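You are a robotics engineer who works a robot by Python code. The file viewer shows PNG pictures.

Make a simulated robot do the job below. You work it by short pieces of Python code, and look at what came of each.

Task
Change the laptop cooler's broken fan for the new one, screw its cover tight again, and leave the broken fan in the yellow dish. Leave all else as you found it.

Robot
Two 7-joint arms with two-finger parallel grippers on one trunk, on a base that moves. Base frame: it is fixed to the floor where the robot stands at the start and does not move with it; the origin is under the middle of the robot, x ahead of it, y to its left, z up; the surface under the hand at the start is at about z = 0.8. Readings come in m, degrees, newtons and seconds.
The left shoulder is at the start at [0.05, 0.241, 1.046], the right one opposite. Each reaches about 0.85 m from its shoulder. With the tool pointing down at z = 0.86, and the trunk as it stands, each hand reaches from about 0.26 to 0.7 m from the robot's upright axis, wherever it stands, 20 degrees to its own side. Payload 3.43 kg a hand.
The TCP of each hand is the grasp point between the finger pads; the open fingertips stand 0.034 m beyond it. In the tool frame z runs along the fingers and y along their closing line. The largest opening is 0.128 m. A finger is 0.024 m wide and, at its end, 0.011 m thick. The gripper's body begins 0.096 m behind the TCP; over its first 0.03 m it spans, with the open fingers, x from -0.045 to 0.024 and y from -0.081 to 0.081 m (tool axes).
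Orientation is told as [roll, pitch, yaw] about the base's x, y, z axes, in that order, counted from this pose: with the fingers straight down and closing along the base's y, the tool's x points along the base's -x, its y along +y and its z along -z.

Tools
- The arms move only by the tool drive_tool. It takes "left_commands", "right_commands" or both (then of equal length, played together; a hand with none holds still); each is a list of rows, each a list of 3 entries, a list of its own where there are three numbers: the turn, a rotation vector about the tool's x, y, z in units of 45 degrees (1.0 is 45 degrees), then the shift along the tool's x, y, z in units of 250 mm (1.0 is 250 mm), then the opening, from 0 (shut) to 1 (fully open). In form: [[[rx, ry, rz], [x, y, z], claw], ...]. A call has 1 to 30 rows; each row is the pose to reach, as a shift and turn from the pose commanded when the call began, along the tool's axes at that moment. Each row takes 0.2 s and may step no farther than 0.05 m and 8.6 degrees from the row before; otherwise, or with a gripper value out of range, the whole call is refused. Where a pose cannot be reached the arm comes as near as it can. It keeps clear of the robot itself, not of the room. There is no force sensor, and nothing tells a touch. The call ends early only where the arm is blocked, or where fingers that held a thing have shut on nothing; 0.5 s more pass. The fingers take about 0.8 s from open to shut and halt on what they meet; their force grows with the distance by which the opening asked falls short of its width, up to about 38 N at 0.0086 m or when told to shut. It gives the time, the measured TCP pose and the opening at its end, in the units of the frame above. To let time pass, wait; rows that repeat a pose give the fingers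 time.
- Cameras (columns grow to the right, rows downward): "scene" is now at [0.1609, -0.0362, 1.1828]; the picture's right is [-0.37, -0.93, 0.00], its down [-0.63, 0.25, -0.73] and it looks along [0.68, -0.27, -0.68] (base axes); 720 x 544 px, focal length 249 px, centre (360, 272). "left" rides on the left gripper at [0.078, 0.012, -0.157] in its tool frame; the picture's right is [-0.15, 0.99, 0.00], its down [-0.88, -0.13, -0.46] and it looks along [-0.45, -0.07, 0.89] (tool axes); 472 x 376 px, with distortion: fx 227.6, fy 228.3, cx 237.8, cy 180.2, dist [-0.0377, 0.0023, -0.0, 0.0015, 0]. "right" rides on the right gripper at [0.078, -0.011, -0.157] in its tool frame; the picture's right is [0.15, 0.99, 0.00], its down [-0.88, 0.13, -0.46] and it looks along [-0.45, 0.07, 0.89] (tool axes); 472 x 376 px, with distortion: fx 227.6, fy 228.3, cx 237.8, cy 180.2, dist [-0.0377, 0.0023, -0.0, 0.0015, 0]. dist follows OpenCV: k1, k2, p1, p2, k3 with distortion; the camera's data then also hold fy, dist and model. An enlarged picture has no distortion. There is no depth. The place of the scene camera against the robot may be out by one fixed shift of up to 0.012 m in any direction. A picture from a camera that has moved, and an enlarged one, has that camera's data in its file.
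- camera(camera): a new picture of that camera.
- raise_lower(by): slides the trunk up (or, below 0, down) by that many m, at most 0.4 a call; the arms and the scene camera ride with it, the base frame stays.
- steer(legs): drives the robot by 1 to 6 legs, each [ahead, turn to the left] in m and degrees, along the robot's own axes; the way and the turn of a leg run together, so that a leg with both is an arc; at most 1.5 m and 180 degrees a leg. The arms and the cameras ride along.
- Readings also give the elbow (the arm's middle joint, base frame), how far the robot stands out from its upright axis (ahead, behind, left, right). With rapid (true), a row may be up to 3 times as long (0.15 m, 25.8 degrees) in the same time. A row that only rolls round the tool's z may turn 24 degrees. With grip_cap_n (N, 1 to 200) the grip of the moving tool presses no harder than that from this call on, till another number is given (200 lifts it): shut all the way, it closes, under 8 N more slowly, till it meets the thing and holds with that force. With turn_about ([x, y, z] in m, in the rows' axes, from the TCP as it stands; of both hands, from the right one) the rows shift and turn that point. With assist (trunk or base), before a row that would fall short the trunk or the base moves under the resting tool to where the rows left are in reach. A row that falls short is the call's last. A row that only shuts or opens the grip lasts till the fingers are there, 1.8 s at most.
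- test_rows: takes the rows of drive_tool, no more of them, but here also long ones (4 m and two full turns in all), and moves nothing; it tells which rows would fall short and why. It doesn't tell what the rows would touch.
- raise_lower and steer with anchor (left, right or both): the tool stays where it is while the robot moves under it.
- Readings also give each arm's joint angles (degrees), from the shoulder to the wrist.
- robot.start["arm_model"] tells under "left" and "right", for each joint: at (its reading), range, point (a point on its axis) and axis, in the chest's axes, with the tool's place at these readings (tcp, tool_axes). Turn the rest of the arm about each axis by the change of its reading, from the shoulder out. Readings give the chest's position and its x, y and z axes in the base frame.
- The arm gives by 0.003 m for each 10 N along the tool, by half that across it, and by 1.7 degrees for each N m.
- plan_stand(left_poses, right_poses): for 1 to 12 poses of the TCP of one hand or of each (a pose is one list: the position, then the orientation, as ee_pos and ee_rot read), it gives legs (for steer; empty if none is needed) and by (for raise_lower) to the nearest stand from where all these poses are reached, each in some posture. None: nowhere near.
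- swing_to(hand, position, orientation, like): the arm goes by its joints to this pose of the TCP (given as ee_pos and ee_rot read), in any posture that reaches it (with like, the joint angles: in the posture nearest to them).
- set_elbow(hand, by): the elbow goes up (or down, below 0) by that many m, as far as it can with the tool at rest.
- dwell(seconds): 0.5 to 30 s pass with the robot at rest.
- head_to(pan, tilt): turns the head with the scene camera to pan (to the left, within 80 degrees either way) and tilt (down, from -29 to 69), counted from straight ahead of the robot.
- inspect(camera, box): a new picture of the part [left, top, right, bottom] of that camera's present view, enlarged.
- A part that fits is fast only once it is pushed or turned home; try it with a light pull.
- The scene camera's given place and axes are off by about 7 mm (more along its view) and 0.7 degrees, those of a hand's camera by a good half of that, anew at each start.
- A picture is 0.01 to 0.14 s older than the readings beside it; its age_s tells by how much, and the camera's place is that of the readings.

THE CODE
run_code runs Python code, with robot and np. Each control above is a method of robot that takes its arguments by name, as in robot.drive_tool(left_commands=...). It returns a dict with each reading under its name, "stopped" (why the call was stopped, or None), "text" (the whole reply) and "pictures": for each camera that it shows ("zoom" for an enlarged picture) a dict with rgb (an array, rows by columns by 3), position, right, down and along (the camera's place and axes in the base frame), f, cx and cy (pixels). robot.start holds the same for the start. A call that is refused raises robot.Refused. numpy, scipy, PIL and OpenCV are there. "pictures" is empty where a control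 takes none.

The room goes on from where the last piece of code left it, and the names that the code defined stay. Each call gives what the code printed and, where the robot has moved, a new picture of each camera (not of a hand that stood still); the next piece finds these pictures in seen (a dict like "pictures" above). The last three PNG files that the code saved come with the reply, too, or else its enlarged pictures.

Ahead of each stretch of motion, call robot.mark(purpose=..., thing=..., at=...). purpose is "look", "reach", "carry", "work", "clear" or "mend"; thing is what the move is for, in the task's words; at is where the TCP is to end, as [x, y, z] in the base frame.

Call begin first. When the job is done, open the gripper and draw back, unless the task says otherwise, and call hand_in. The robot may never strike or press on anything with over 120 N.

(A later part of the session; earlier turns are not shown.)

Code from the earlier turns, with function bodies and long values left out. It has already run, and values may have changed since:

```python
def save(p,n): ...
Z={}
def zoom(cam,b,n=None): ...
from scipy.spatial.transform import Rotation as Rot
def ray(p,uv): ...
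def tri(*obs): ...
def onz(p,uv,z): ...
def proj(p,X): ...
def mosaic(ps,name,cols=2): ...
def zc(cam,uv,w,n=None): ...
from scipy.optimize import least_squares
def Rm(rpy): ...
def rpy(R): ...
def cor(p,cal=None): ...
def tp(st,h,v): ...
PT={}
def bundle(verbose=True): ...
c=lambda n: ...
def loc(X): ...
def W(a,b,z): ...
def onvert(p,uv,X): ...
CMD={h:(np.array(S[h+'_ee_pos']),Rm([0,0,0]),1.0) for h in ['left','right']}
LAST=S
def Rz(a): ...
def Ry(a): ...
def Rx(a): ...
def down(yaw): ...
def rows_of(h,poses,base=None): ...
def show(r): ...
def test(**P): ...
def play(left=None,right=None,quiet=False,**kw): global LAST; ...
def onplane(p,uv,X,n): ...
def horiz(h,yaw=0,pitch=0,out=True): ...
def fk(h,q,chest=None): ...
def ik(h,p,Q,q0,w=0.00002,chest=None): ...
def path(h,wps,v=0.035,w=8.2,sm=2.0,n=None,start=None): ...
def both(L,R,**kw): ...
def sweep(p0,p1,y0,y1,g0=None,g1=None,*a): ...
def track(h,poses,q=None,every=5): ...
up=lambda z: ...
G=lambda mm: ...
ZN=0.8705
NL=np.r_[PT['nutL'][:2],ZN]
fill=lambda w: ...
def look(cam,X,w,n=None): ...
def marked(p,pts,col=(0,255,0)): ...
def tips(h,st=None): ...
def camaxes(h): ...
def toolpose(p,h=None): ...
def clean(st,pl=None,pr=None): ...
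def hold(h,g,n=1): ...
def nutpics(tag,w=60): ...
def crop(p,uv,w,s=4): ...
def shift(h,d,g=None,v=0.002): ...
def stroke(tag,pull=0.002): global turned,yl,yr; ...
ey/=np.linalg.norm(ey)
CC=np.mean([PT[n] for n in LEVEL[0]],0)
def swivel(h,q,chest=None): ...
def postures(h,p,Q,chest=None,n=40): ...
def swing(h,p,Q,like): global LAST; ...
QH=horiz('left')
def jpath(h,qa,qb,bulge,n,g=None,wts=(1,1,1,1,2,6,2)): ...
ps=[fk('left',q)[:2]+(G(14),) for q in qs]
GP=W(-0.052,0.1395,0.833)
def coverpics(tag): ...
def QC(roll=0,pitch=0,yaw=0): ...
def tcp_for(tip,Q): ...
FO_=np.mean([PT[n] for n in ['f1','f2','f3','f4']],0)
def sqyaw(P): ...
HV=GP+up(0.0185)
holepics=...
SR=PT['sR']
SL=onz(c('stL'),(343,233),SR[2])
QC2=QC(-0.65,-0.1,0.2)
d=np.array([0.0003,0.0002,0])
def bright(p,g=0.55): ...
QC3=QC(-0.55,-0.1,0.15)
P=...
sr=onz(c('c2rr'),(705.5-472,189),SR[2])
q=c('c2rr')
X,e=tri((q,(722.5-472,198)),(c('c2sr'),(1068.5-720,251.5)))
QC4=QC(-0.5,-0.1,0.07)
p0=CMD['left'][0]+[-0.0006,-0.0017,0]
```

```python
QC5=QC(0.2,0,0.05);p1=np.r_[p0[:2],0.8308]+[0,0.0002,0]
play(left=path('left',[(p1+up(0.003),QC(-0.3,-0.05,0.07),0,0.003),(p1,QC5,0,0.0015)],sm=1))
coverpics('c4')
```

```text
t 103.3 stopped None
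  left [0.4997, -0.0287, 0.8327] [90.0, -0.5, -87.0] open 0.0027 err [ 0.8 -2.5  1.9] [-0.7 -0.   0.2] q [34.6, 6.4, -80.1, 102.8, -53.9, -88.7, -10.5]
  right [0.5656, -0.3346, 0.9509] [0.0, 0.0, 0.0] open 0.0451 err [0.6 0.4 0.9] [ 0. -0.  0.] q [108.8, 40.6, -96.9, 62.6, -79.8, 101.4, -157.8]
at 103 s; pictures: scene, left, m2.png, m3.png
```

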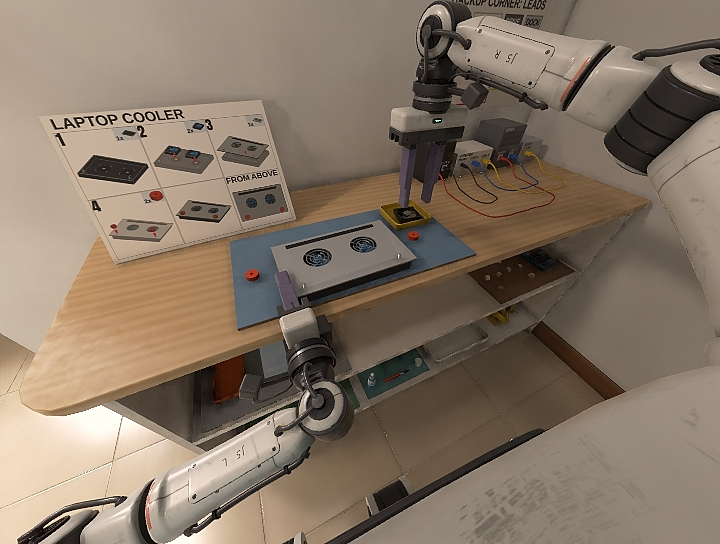

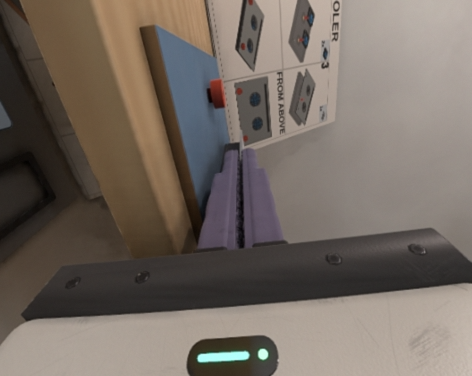

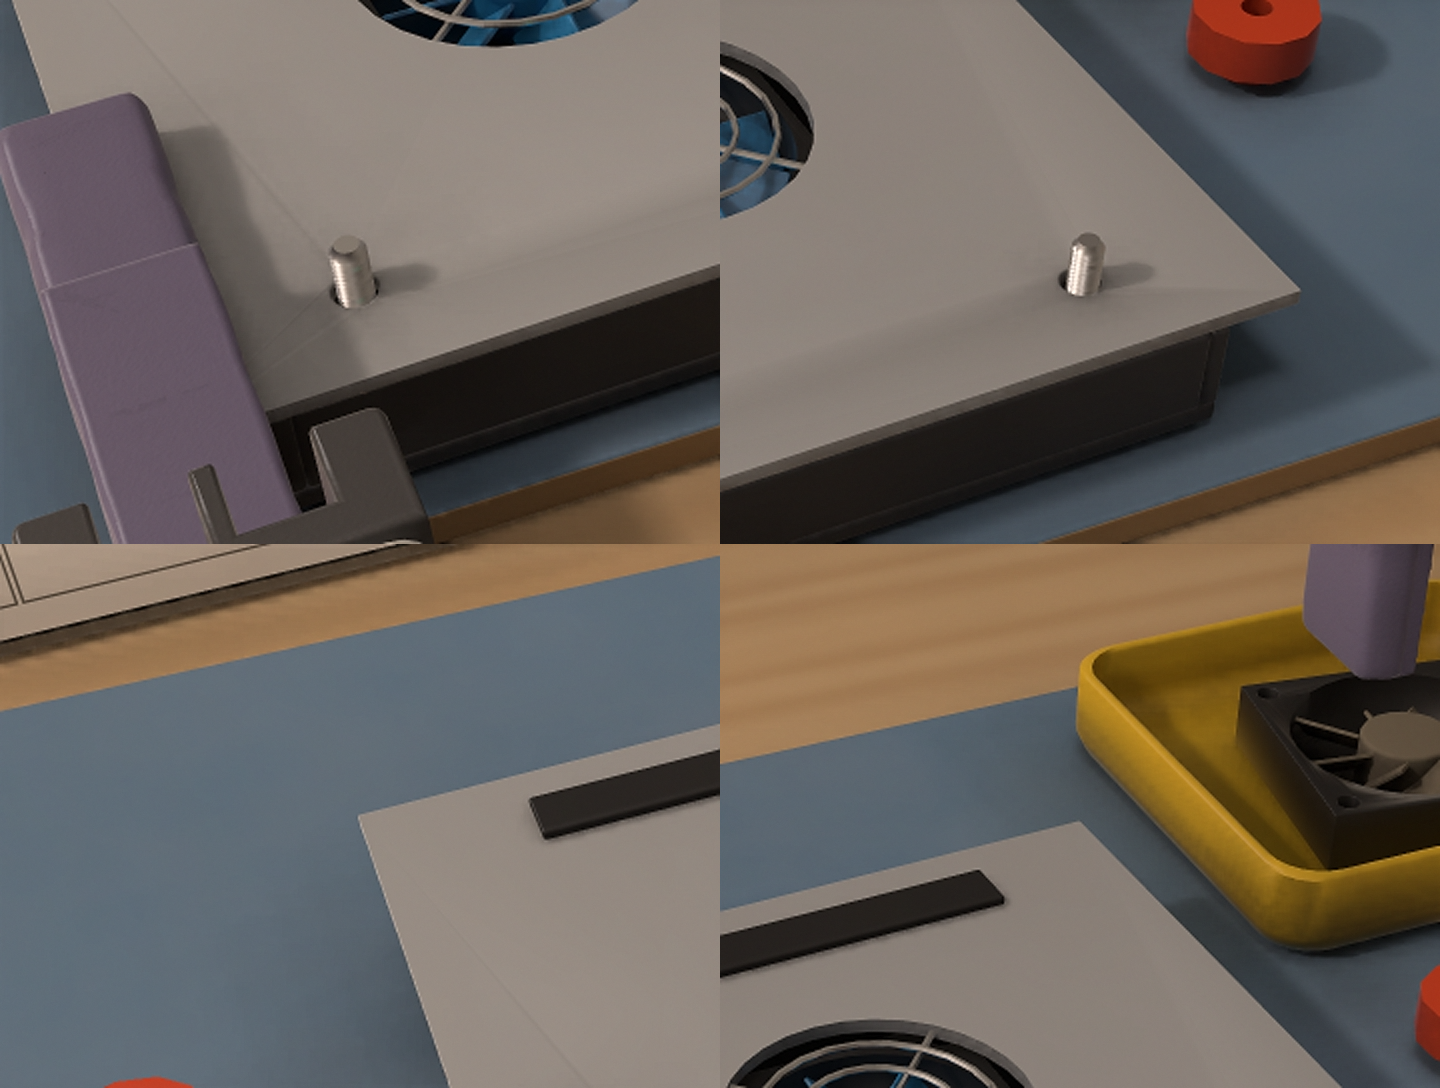

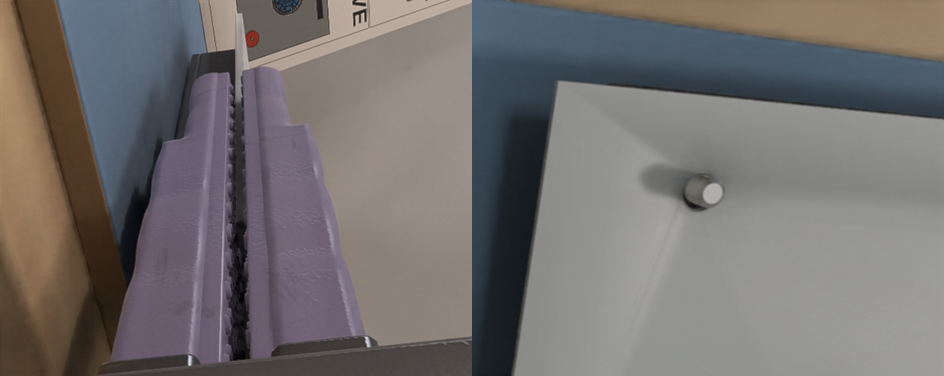

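```python
for n,pic,vs in [('pnL','pL',[(352,178),(386,175),(418,182),(437,201),(435,229),(412,254),(371,274),(329,281),(293,274),(276,251),(282,223),(311,195)]),('pnR','pR',[(369,212),(402,216),(425,231),(433,251),(423,271),(397,283),(362,285),(329,279),(307,262),(305,241),(314,224),(339,213)])]:
    V=np.array([onz(c(pic),v,0.8225) for v in vs]);m=V.mean(0);a=np.arctan2(*(V-m)[:,1::-1].T);zz=np.exp(12j*a).mean()
    print(n,m,'flat angle',np.degrees(np.angle(zz))/12+15,abs(zz))
GL=np.r_[PT['pnL'][:2]+[0.0003,0.001],0.844];GR=np.r_[PT['pnR'][:2]+[0.0004,-0.0005],0.844]
yl,yr=253.7,3
g=G(12.5);s=(p1+[0,0.001,0.0038],QH,g)
wl=[(s[0]+ey*0.02+[-0.008,0,0.0005],QH,g,0.01),(s[0]+ey*0.035+[-0.02,0,0.025],QH,g,0.02)]+[(p,Q,g+(G(44)-g)*i/12) for i,(p,Q,_) in enumerate(ps[-2:0:-1])]
wl[-1]=(np.array([0.53,0.055,0.945]),)+wl[-1][1:]
wl+=[(np.array([0.55,0.05,0.925]),Rz(6)@ps[0][1],G(44)),(GL+up(0.04),down(yl),G(44)),(GL,down(yl),G(44),0.012)]
r=test(left=[w[:3] for w in wl]+[(NL,down(283),0)]+sweep(NL,NL,283,-40,0,0))
if 'every row' in r['text']:
    robot.mark(purpose='clear',thing='cover',at=list(wl[1][0]))
    play(left=[(p1+up(0.0022),QC(0,0,0.05),0),(p1+up(0.0022),QC(0,0,0.05),g)],quiet=True)
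    L=[s]+path('left',wl,w=8.4,start=s)
    Rr=path('right',[(GR+up(0.04),down(yr),G(44),0.025),(GR,down(yr),G(44),0.012)]);Rr=[CMD['right']]*(len(L)-len(Rr))+Rr
    robot.mark(purpose='reach',thing='the two thumb nuts',at=list(GL));print(len(L))
    play(left=L,right=Rr)
    mosaic([zc(h,(240,168),80,'t0'+h) for h in ['left','right']],'m2.png')
    mosaic([look('scene',CC,200)],'m1.png',1)
```

```text
pnL [0.5758 0.0302 0.8225] flat angle 19.705987764314813 0.9353992749337685
pnR [ 0.5743 -0.3561  0.8225] flat angle 13.349115272959805 0.889238490119475
every row is in reach
34
t 112.3 stopped None
  left [0.5747, 0.0313, 0.8436] [0.0, -0.1, -106.2] open 0.0434 err [-1.2 -0.4 -0.4] [-0.1  0.   0.1] q [108.6, -1.2, -124.1, 51.1, -53.1, 77.5, 116.2]
  right [0.5738, -0.3575, 0.8439] [0.1, 0.1, 3.0] open 0.0451 err [-0.4 -0.8 -0.1] [ 0.1  0.1 -0. ] q [98.6, 43.6, -99.0, 64.2, -83.0, 90.0, -162.9]
at 112 s; pictures: scene, right, left, m2.png, m1.png
```

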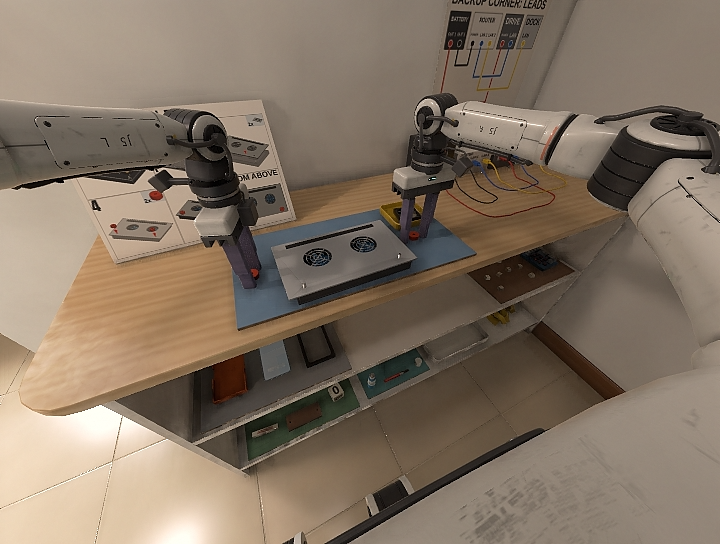

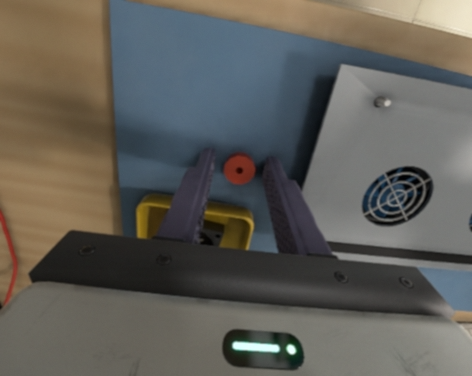

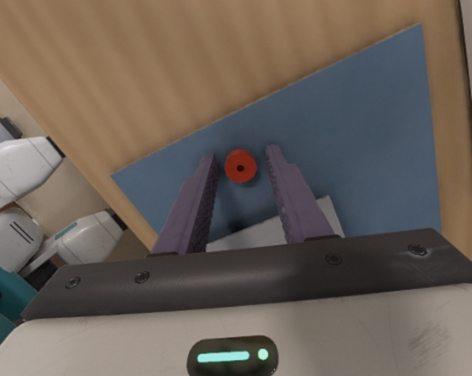

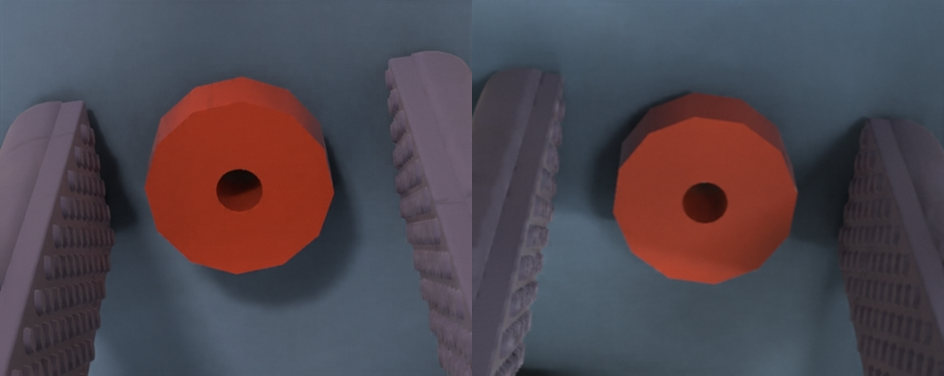

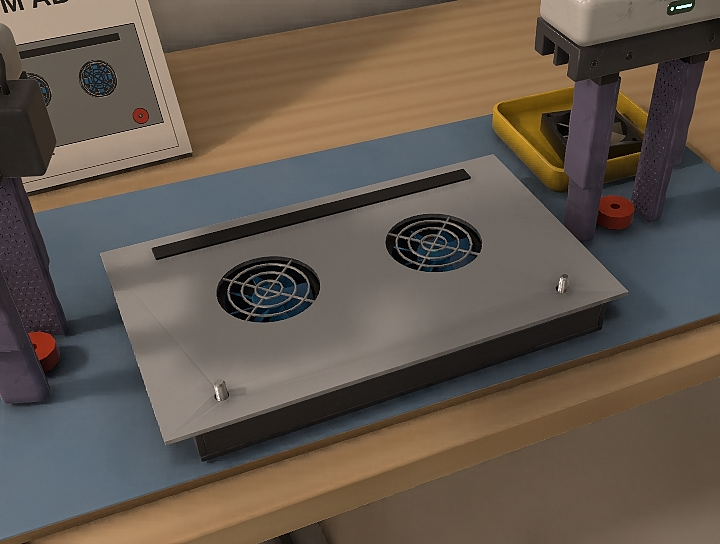

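```python
i1=marked(look('scene',SL,50,'u1'),[SL]);i2=marked(look('scene',SR,50,'u2'),[SR]);mosaic([i1,i2],'m3.png')
play(left=hold('left',0),right=hold('right',0))
NL=np.r_[SL[:2]+[0.0004,0.0006],ZN];NR=np.r_[SR[:2]+[0.0006,-0.0002],ZN]
yl,yr=268.7,18
robot.mark(purpose='carry',thing='thumb nuts onto the studs',at=list(NR+up(0.005)))
L=[(np.r_[GL[:2],ZN+0.03],None,0,0.02),(NL+up(0.03),down(yl),0,0.025),(NL+up(0.0135),None,0,0.007)]
Rr=[(np.r_[GR[:2],ZN+0.03],None,0,0.02),(NR+up(0.03),down(yr),0,0.025),(NR+up(0.0135),None,0,0.007)]
play(**both(L,Rr))
mosaic([marked(look('scene',X,60,n),[X,X+up(0.0179)]) for X,n in [(SL,'u3'),(SR,'u4')]],'m1.png')
mosaic([marked(zc(h,(240,168),80,'t1'+h),[X,X+up(0.0179)]) for h,X in [('left',SL),('right',SR)]]+[marked(look('right',SL,74,'u5'),[SL,SL+up(0.0179)])],'m2.png',3)
```

```text
t 113.4 stopped None
  left [0.5746, 0.0312, 0.8438] [0.0, -0.1, -106.2] open 0.0254 err [-1.3 -0.5 -0.2] [-0.1  0.   0.1] q [108.6, -1.2, -124.1, 51.2, -53.1, 77.4, 116.2]
  right [0.5737, -0.3577, 0.844] [0.1, 0.1, 3.0] open 0.0258 err [-0.5 -1.   0. ] [ 0.1  0.1 -0. ] q [98.6, 43.6, -99.0, 64.2, -83.1, 90.0, -162.9]
t 116.4 stopped None
  left [0.4869, -0.0616, 0.8842] [0.1, 0.1, -91.3] open 0.0254 err [ 0.2 -0.6  0.2] [ 0.1 -0.1 -0. ] q [118.8, -7.9, -121.0, 65.0, -48.0, 75.1, 147.5]
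  right [0.4966, -0.2707, 0.8842] [0.0, 0.1, 18.1] open 0.0258 err [-0.3  0.7  0.2] [-0.   0.1  0.1] q [104.0, 48.4, -96.6, 91.5, -80.6, 93.7, -155.2]
at 116 s; pictures: scene, right, left, m3.png, m1.png, m2.png
```

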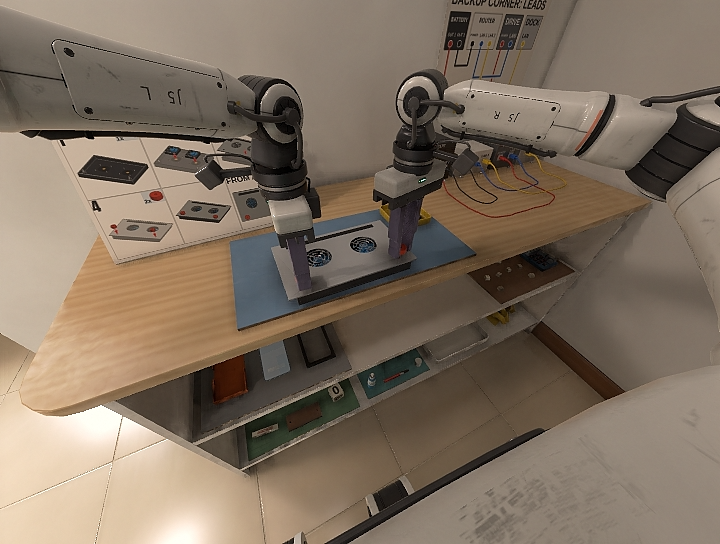

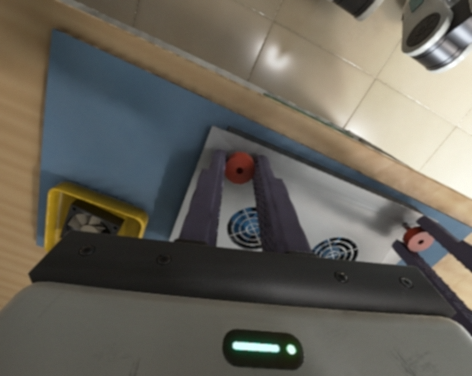

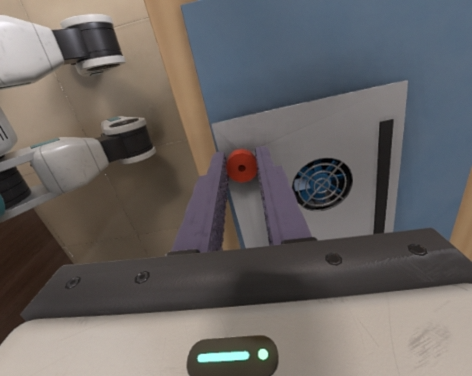

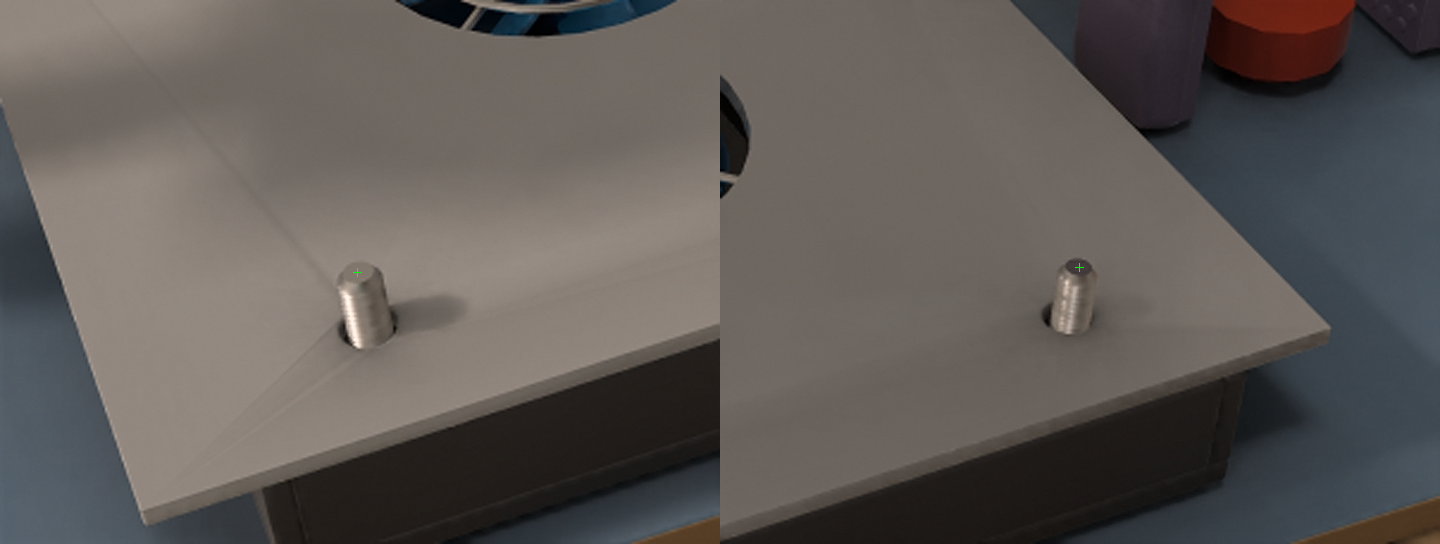

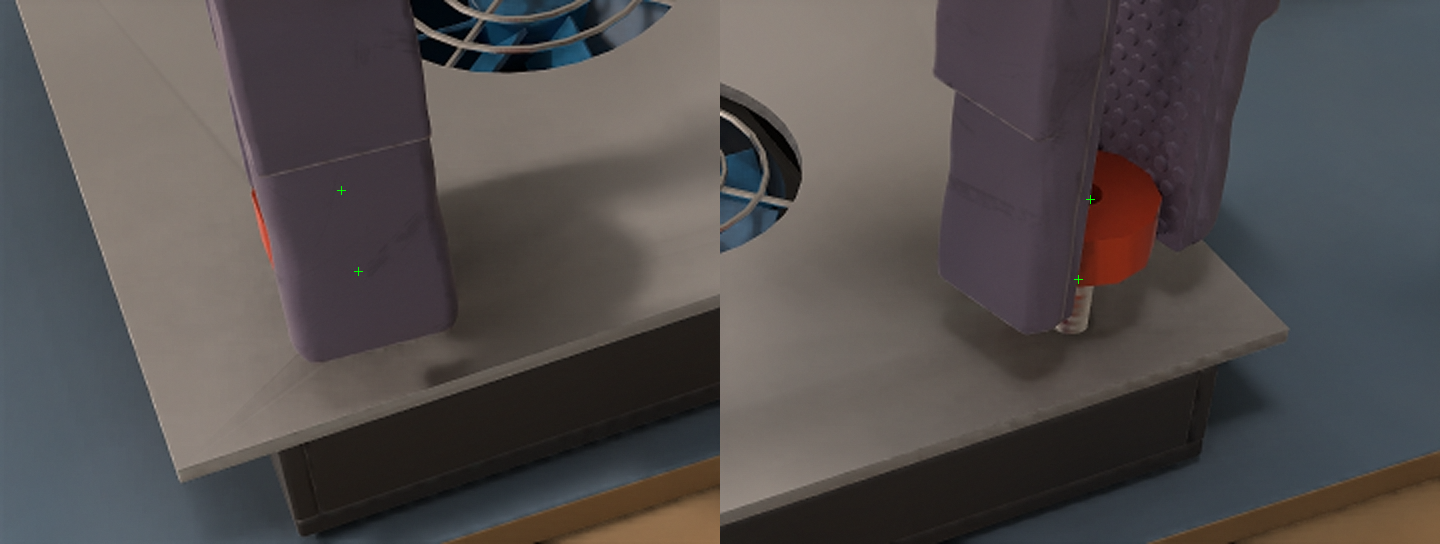

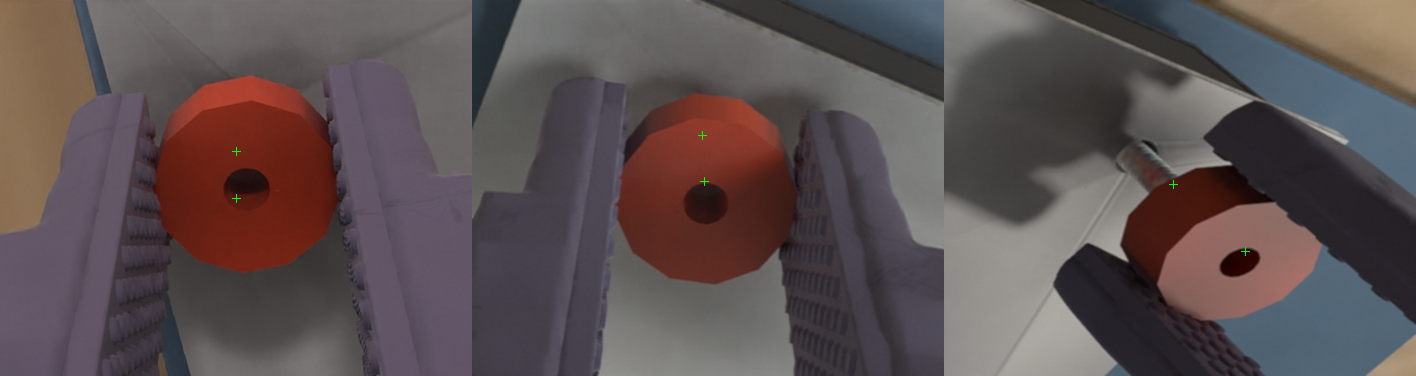

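```python
ZC=0.8338
K=dict(FL=onz(c('u1'),(142,511),ZC),FR=onz(c('u2'),(1330-720,330),ZC),BL=onz(c('c4bl'),(358.5,815.5-544),ZC));print(K)
GRL=np.r_[FO_[:2],0.8325];GRR=GRL-0.11*ey
mosaic([marked(look('left',K['FL'],74,'v1'),[K['FL']]),marked(look('left',K['BL'],74,'v2'),[K['BL']]),marked(look('left',GRL,74,'v3'),[GRL]),marked(look('right',K['FR'],74,'v4'),[K['FR']]),marked(look('right',GRR,74,'v5'),[GRR]),marked(look('right',GRL,74,'v6'),[GRL])],'m1.png',3)
mosaic([marked(look('scene',GRL,60,'v7'),[GRL]),marked(look('scene',GRR,60,'v8'),[GRR])],'m2.png')
```

```text
{'FL': array([ 0.466 , -0.0278,  0.8338]), 'FR': array([ 0.4804, -0.3068,  0.8338]), 'BL': array([ 0.635 , -0.0188,  0.8338])}
at 116 s; pictures: m1.png, m2.png
```

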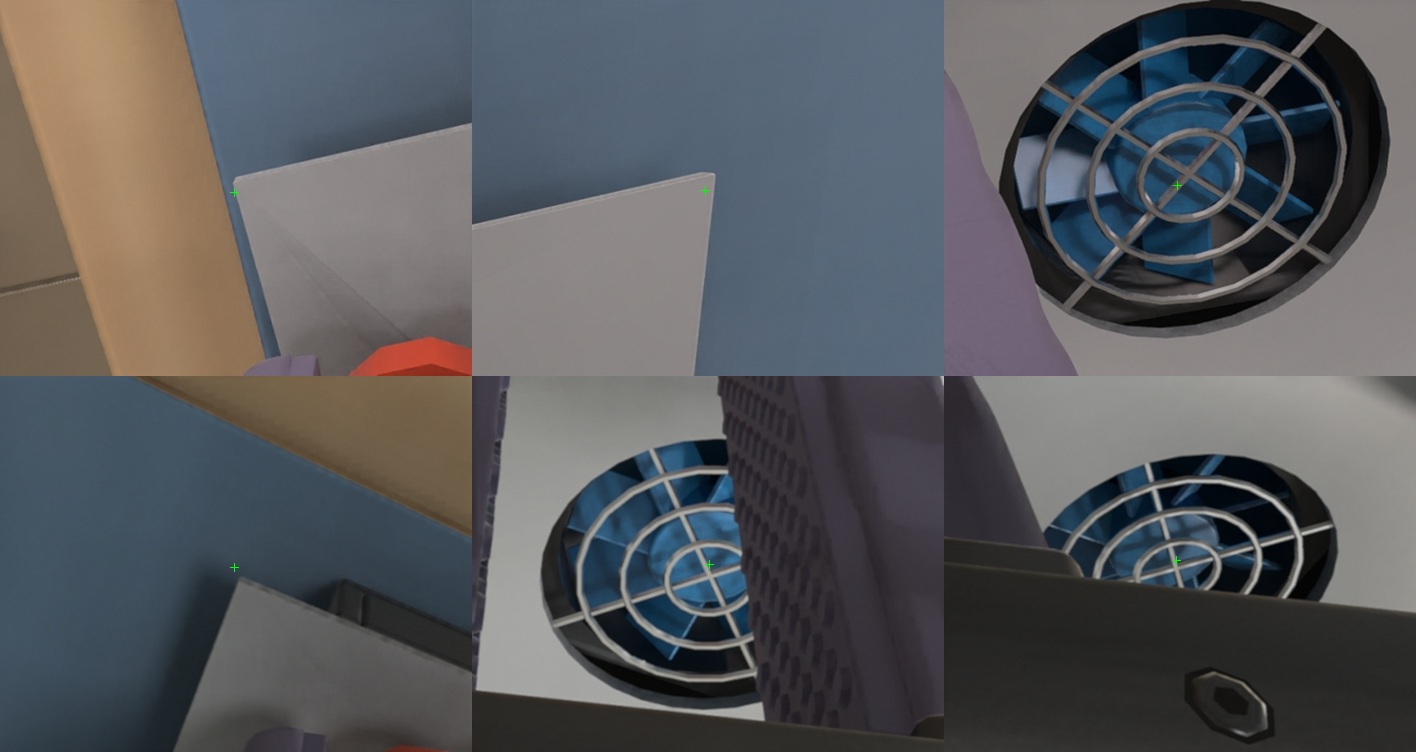

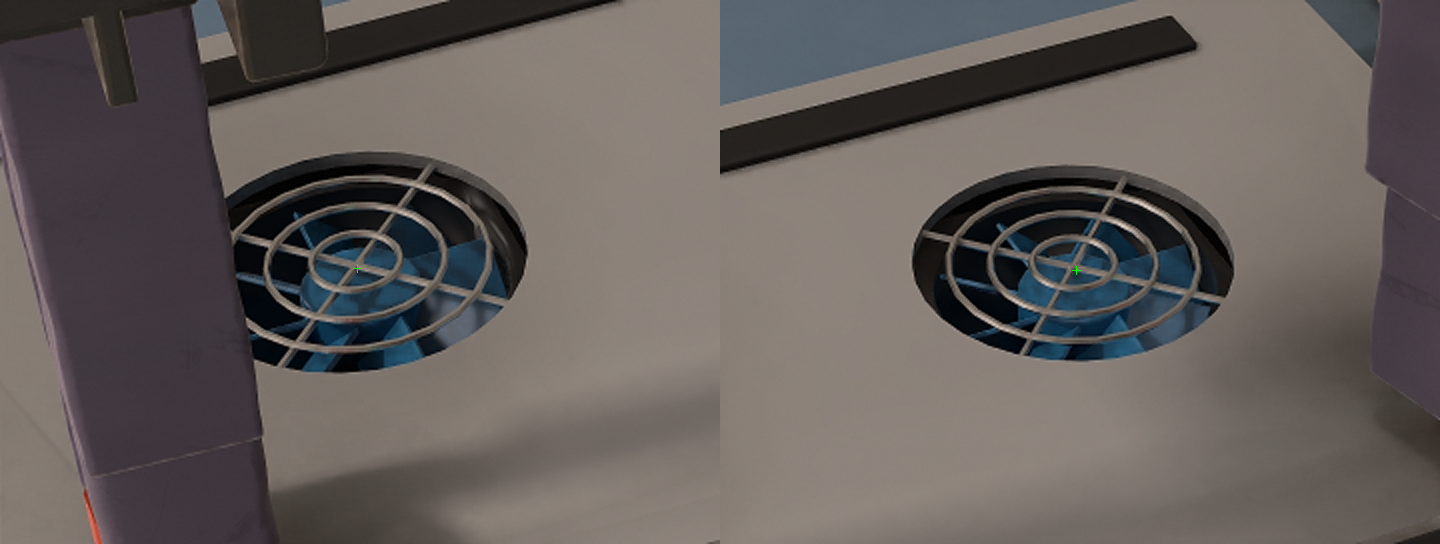

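```python
gl=onz(c('v7'),(357.5,263),0.8332);gr=onz(c('v8'),(1073-720,264),0.8332)
def refit(obs):
    def mod(n,x):
        q=c(n);R=Rot.from_rotvec(x[3:]).as_matrix();q['position']=q['position']+x[:3]
        for k in ['right','down','along']: q[k]=R@q[k]
        return q
    s=least_squares(lambda x:np.r_[np.concatenate([(proj(mod(n,x),X)-uv)/1.5 for n,uv,X in obs]),x[:3]/0.0015,x[3:]/0.003],np.zeros(6),x_scale=0.001)
    print(s.x*1000,s.fun.round(1));return lambda n:mod(n,s.x)
fl=refit([('v1',(234,184),K['FL']),('v2',(715-472,177),K['BL']),('v3',(1189-944,175),gl)])
fr=refit([('v4',(239,582-376),K['FR']),('v5',(712-472,577-376),gr),('v6',(1177-944,572-376),gl),('u5',(1136-944,157),np.r_[SL[:2],ZC])])
for z in [0.862,0.863,0.864]: print(z,'L',(onz(fl('t1left'),(246.5,189),z)-SL)*1000,'R',(onz(fr('t1right'),(705.5-472,203),z)-SR)*1000,(onz(c('u4'),(1089-720,194),z)-SR)*1000)
X,e=tri((fl('t1left'),(246.5,189)),(fr('u5'),(1240-944,262)));print((X-SL)*1000,e)
```

```text
[-0.4258 -0.772  -0.521  -3.28    0.3315 -3.0938] [ 1.4 -0.9 -0.5 -1.2 -1.   2.5 -0.3 -0.5 -0.3 -1.1  0.1 -1. ]
[-1.7848 -0.8826  0.3092 -2.8335 -1.0744 -1.2031] [ 0.6 -0.9 -0.7  1.7  0.5 -0.5 -0.5 -0.4 -1.2 -0.6  0.2 -0.9 -0.4 -0.4]
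0.862 L [ 0.9003 -0.2931 17.3428] R [ 1.8322  0.4788 17.3428] [ 1.8589 -0.8652 17.3428]
0.863 L [ 0.96    0.1472 18.3428] R [ 1.4329  0.2645 18.3428] [ 0.7672 -0.1246 18.3428]
0.864 L [ 1.0197  0.5875 19.3428] R [ 1.0335  0.0503 19.3428] [-0.3244  0.616  19.3428]
[ 0.9035 -0.2549 17.4285] [0. 0.]
at 116 s; pictures: none, as the robot has not moved
```

```python
NL=NL+[-0.0006,0.0002,0];NR=NR+[-0.0006,-0.0003,0]
play(**both([(NL+up(0.0115),None,0,0.002),(NL+up(0.0045),None,0,0.0025)],[(NR+up(0.0115),None,0,0.002),(NR+up(0.0045),None,0,0.0025)],sm=1))
nutpics('t2')
mosaic([crop(Z[t+h],(240,193),40,5) for h in ['left','right'] for t in ['g0','g8a','t2']],'m3.png',3)
print([l for l in LAST['text'].split('\n') if 'allow' in l])
```

```text
t 117.7 stopped None
  left [0.4854, -0.0605, 0.8746] [0.1, 0.1, -91.4] open 0.0254 err [-0.7  0.3 -0.4] [ 0.1 -0.1 -0.1] q [118.1, -7.9, -121.5, 65.6, -48.5, 74.0, 147.8]
  right [0.4969, -0.2712, 0.8752] [0.0, 0.0, 18.1] open 0.0258 err [0.6 0.5 0.2] [0.  0.  0.1] q [103.1, 48.8, -96.9, 92.1, -81.3, 92.7, -155.0]
["left joints allow a turn about the tool's z of: [320.0, -30.0]", "right joints allow a turn about the tool's z of: [330.0, -10.0]"]
at 118 s; pictures: scene, right, left, m1.png, m2.png, m3.png
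```

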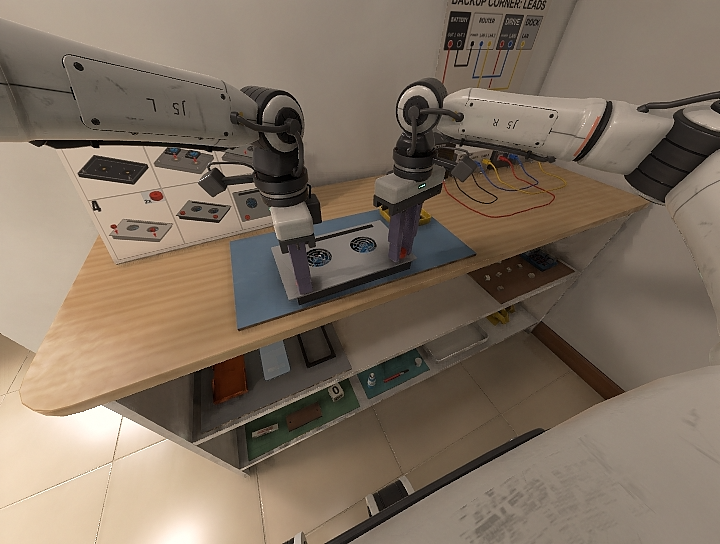

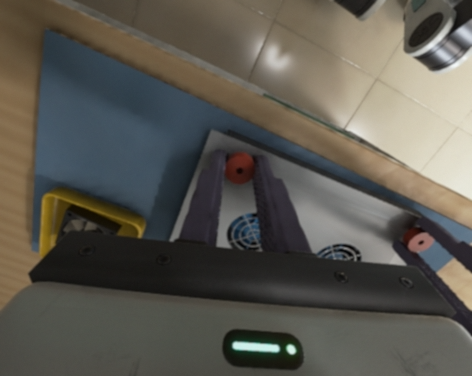

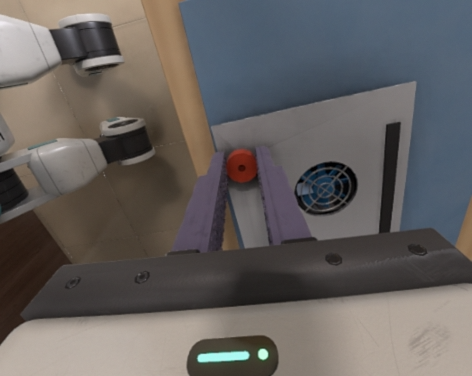

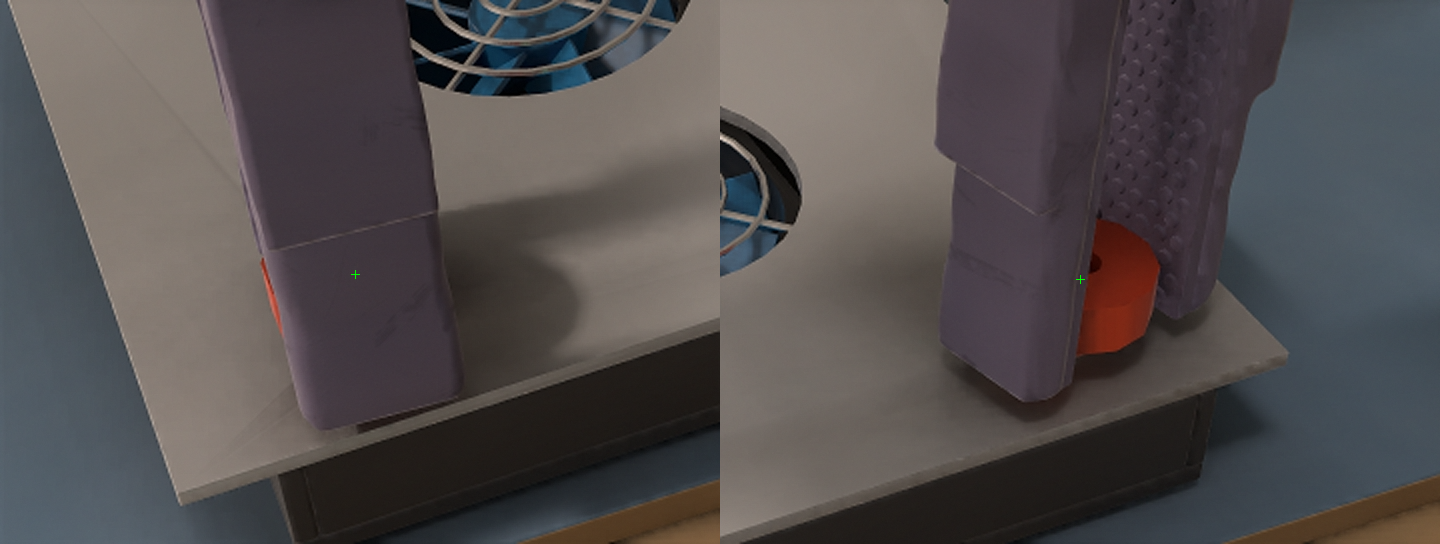

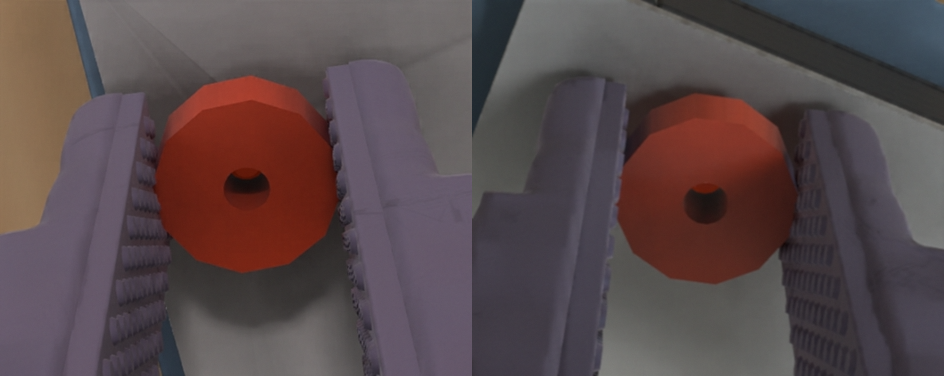

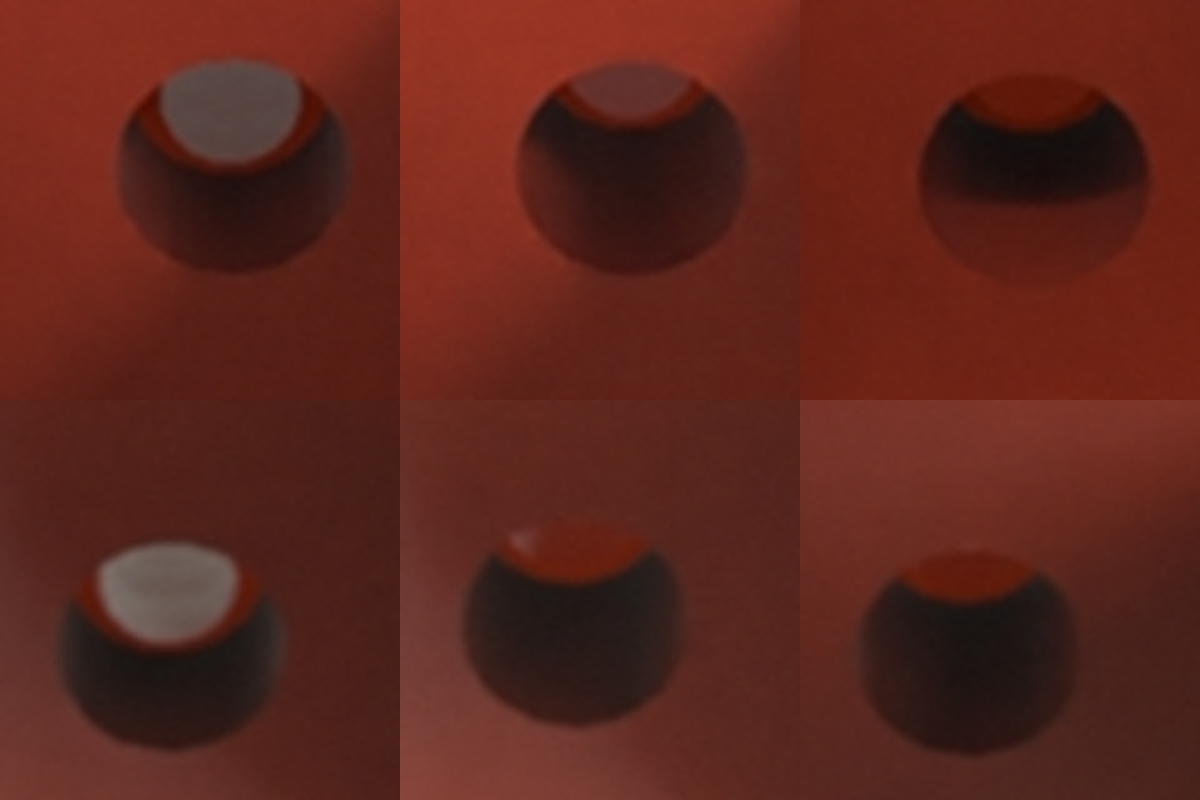

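```python
robot.mark(purpose='work',thing="screw the cover's thumb nuts tight",at=list(NR))
left_mm=4.0;SW=312
def turn_cw(a,z0,z1,w=23,first=None):
    global yl,yr
    P=both(sweep(NL+up(z0),NL+up(z1),yl,yl-a),sweep(NR+up(z0),NR+up(z1),yr,yr-a),w=w)
    yl-=a;yr-=a
    return play(**P)
play(left=[(NL+up(0.0025),down(yl),0)],right=[(NR+up(0.0025),down(yr),0)])
for h in ['left','right']: zc(h,(240,168),80,'t3a'+h)
turn_cw(SW,0.0025,0.0016);left_mm-=SW/360
nutpics('t3')
mosaic([crop(Z[t+h],(240,193),40,5) for h in ['left','right'] for t in ['g0','t3a','t3']],'m3.png',3)
```

```text
t 118.4 stopped None
  left [0.4854, -0.0604, 0.8746] [0.1, 0.1, -91.3] open 0.0254 err [-0.7  0.4  1.6] [ 0.1 -0.1 -0. ] q [118.1, -7.9, -121.5, 65.6, -48.5, 74.0, 147.8]
  right [0.4969, -0.2712, 0.8752] [0.0, 0.0, 18.1] open 0.0258 err [0.6 0.5 2.2] [0.  0.  0.1] q [103.0, 48.8, -96.9, 92.1, -81.3, 92.7, -155.0]
t 121.9 stopped None
  left [0.4862, -0.061, 0.8745] [0.0, 0.2, -43.0] open 0.0254 err [ 0.1 -0.2  2.4] [0.1 0.1 0.3] q [101.1, -2.6, -94.3, 65.1, -77.8, 90.5, -155.6]
  right [0.4972, -0.2716, 0.8741] [0.0, 0.0, 65.8] open 0.0258 err [0.9 0.1 2. ] [ 0.   0.  -0.2] q [115.1, 46.5, -114.2, 92.0, -73.2, 84.2, 155.2]
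at 122 s; pictures: scene, right, left, m1.png, m2.png, m3.png
```

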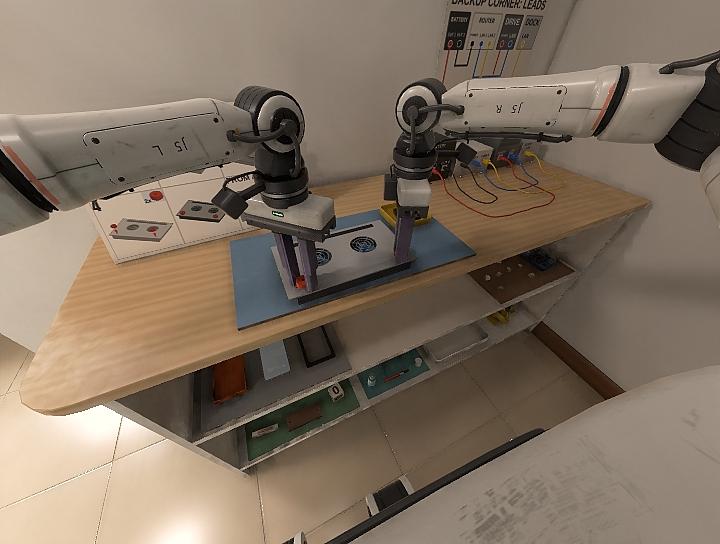

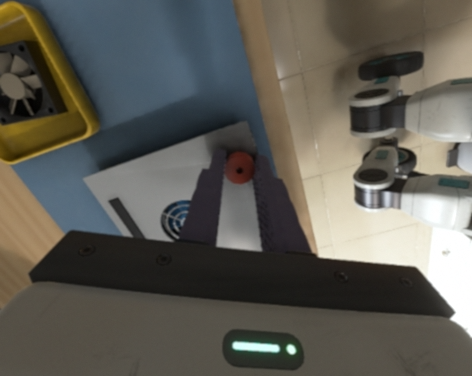

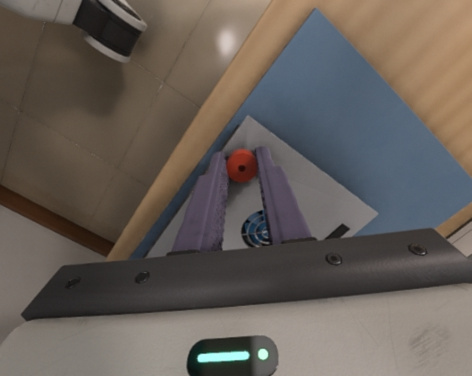

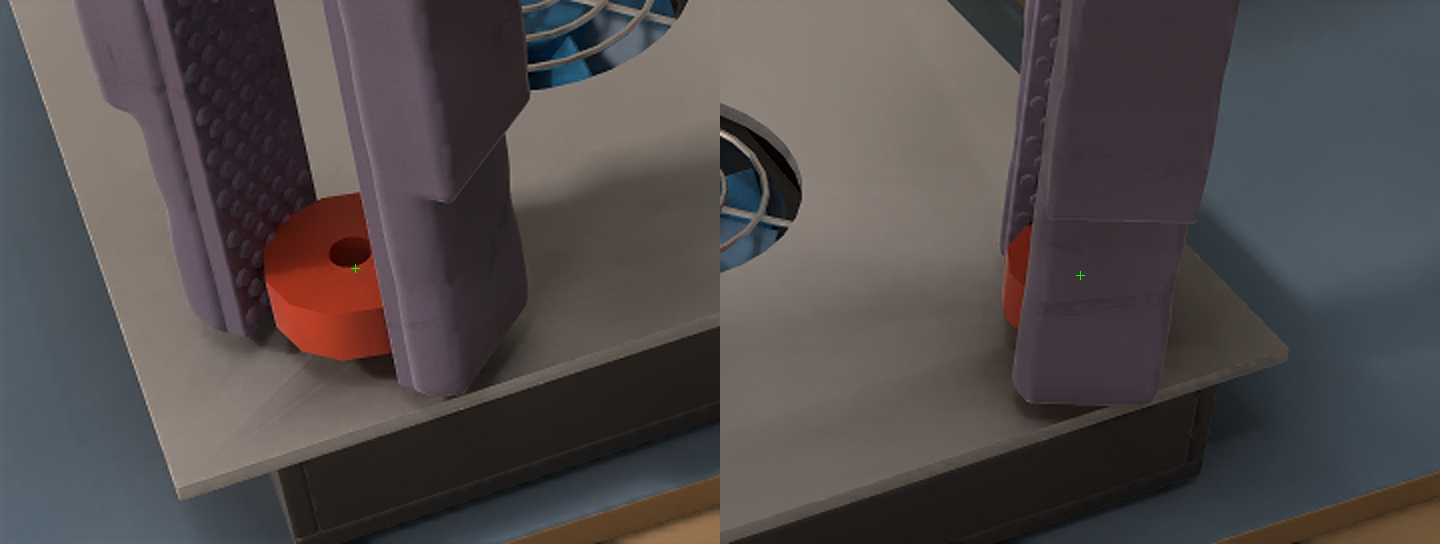

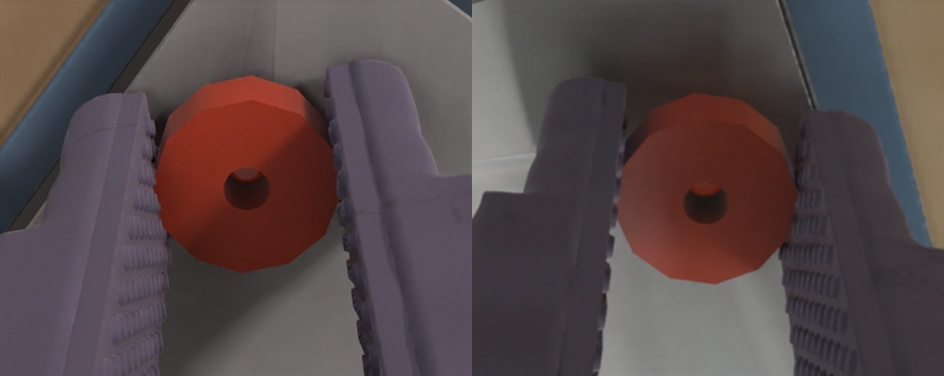

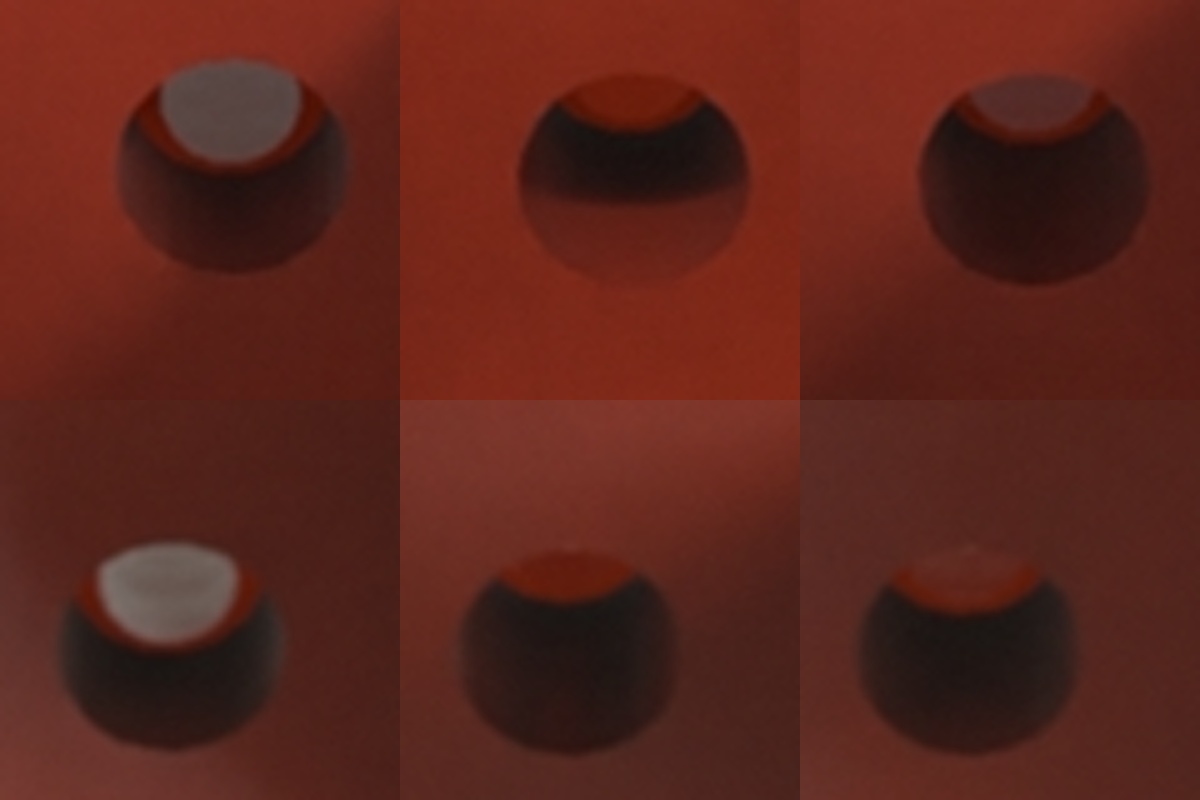

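```python
def regrip(a=300):
    global yl,yr
    z0=max(left_mm,0)/1000
    N={'left':NL+up(z0),'right':NR+up(z0)};Y={'left':yl,'right':yr};P={}
    for h in N:
        s=(CMD[h][0],down(Y[h]),G(37))
        P[h]=[s]+path(h,sweep(s[0],N[h],Y[h],Y[h]+a),w=23,start=s)+[(N[h],down(Y[h]+a),0)]
    yl+=a;yr+=a
    return play(**P)
for tag in ['t4','t5','t6']:
    if regrip()['stopped']: break
    r=turn_cw(300,left_mm/1000,(left_mm-300/360)/1000-0.0005);left_mm-=300/360
    for h in ['left','right']: zc(h,(240,168),80,tag+h)
    if r['stopped']: break
nutpics(tag);print(left_mm)
mosaic([crop(Z[t+h],(240,193),40,5) for h in ['left','right'] for t in ['t4','t5','t6','g0']],'m3.png',4)
```

```text
t 126.8 stopped None
  left [0.4864, -0.0611, 0.874] [0.0, -0.2, -103.2] open 0.0256 err [ 0.3 -0.3  0.4] [-0.2  0.   0.1] q [116.7, -6.9, -119.0, 65.8, -51.3, 75.0, 137.2]
  right [0.4974, -0.2714, 0.8744] [0.1, -0.2, 6.3] open 0.0252 err [1.1 0.3 0.8] [ 0.1 -0.2  0.3] q [102.6, 49.0, -96.1, 92.2, -81.6, 92.9, -143.2]
t 130.4 stopped None
  left [0.4847, -0.0612, 0.8721] [0.1, -0.2, -43.6] open 0.0256 err [-1.4 -0.4 -0.2] [-0.1 -0.2 -0.3] q [100.3, -2.2, -93.3, 65.9, -79.2, 90.7, -155.6]
  right [0.4974, -0.2713, 0.8736] [0.1, -0.1, 65.8] open 0.0249 err [1.1 0.4 1.3] [ 0.1  0.1 -0.2] q [114.0, 46.9, -112.8, 92.1, -73.8, 84.7, 155.5]
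t 135.4 stopped None
  left [0.4847, -0.0613, 0.8722] [0.2, 0.1, -103.2] open 0.0244 err [-1.4 -0.5 -0.6] [ 0.1 -0.2  0.1] q [116.7, -7.1, -119.1, 65.7, -51.4, 75.1, 137.3]
  right [0.4957, -0.2708, 0.8737] [0.1, 0.1, 6.1] open 0.025 err [-0.6  0.9  0.9] [0.1 0.1 0.1] q [102.8, 49.0, -96.6, 92.2, -81.3, 92.7, -143.1]
t 139.0 stopped None
  left [0.4852, -0.0624, 0.873] [0.2, 0.2, -43.5] open 0.024 err [-0.9 -1.6  1.5] [ 0.3  0.  -0.2] q [99.7, -2.4, -92.5, 65.6, -80.1, 91.5, -155.6]
  right [0.4954, -0.2706, 0.8712] [0.2, 0.0, 65.7] open 0.025 err [-0.9  1.1 -0.3] [ 0.1  0.2 -0.3] q [114.4, 46.7, -113.6, 92.0, -73.4, 84.4, 155.3]
t 143.9 stopped None
  left [0.4852, -0.0622, 0.8727] [0.1, -0.2, -103.2] open 0.0251 err [-0.9 -1.4  0.7] [-0.2 -0.1  0.1] q [116.5, -6.8, -118.8, 65.9, -51.8, 75.0, 137.5]
  right [0.4968, -0.2713, 0.8707] [0.0, 0.0, 6.0] open 0.026 err [ 0.5  0.4 -1.3] [0. 0. 0.] q [102.8, 48.8, -96.7, 92.3, -81.5, 92.6, -142.8]
t 147.5 stopped None
  left [0.4861, -0.0614, 0.8706] [0.2, -0.2, -43.5] open 0.0251 err [-0.  -0.6 -0. ] [ 0.  -0.3 -0.2] q [100.0, -2.3, -93.0, 65.9, -79.7, 91.0, -155.5]
  right [0.4959, -0.2721, 0.8712] [0.0, 0.0, 65.8] open 0.026 err [-0.4 -0.4  0.6] [ 0.   0.  -0.2] q [114.5, 46.7, -113.7, 92.3, -73.7, 84.1, 155.5]
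0.633333333333333
at 147 s; pictures: scene, right, left, m1.png, m2.png, m3.png
```

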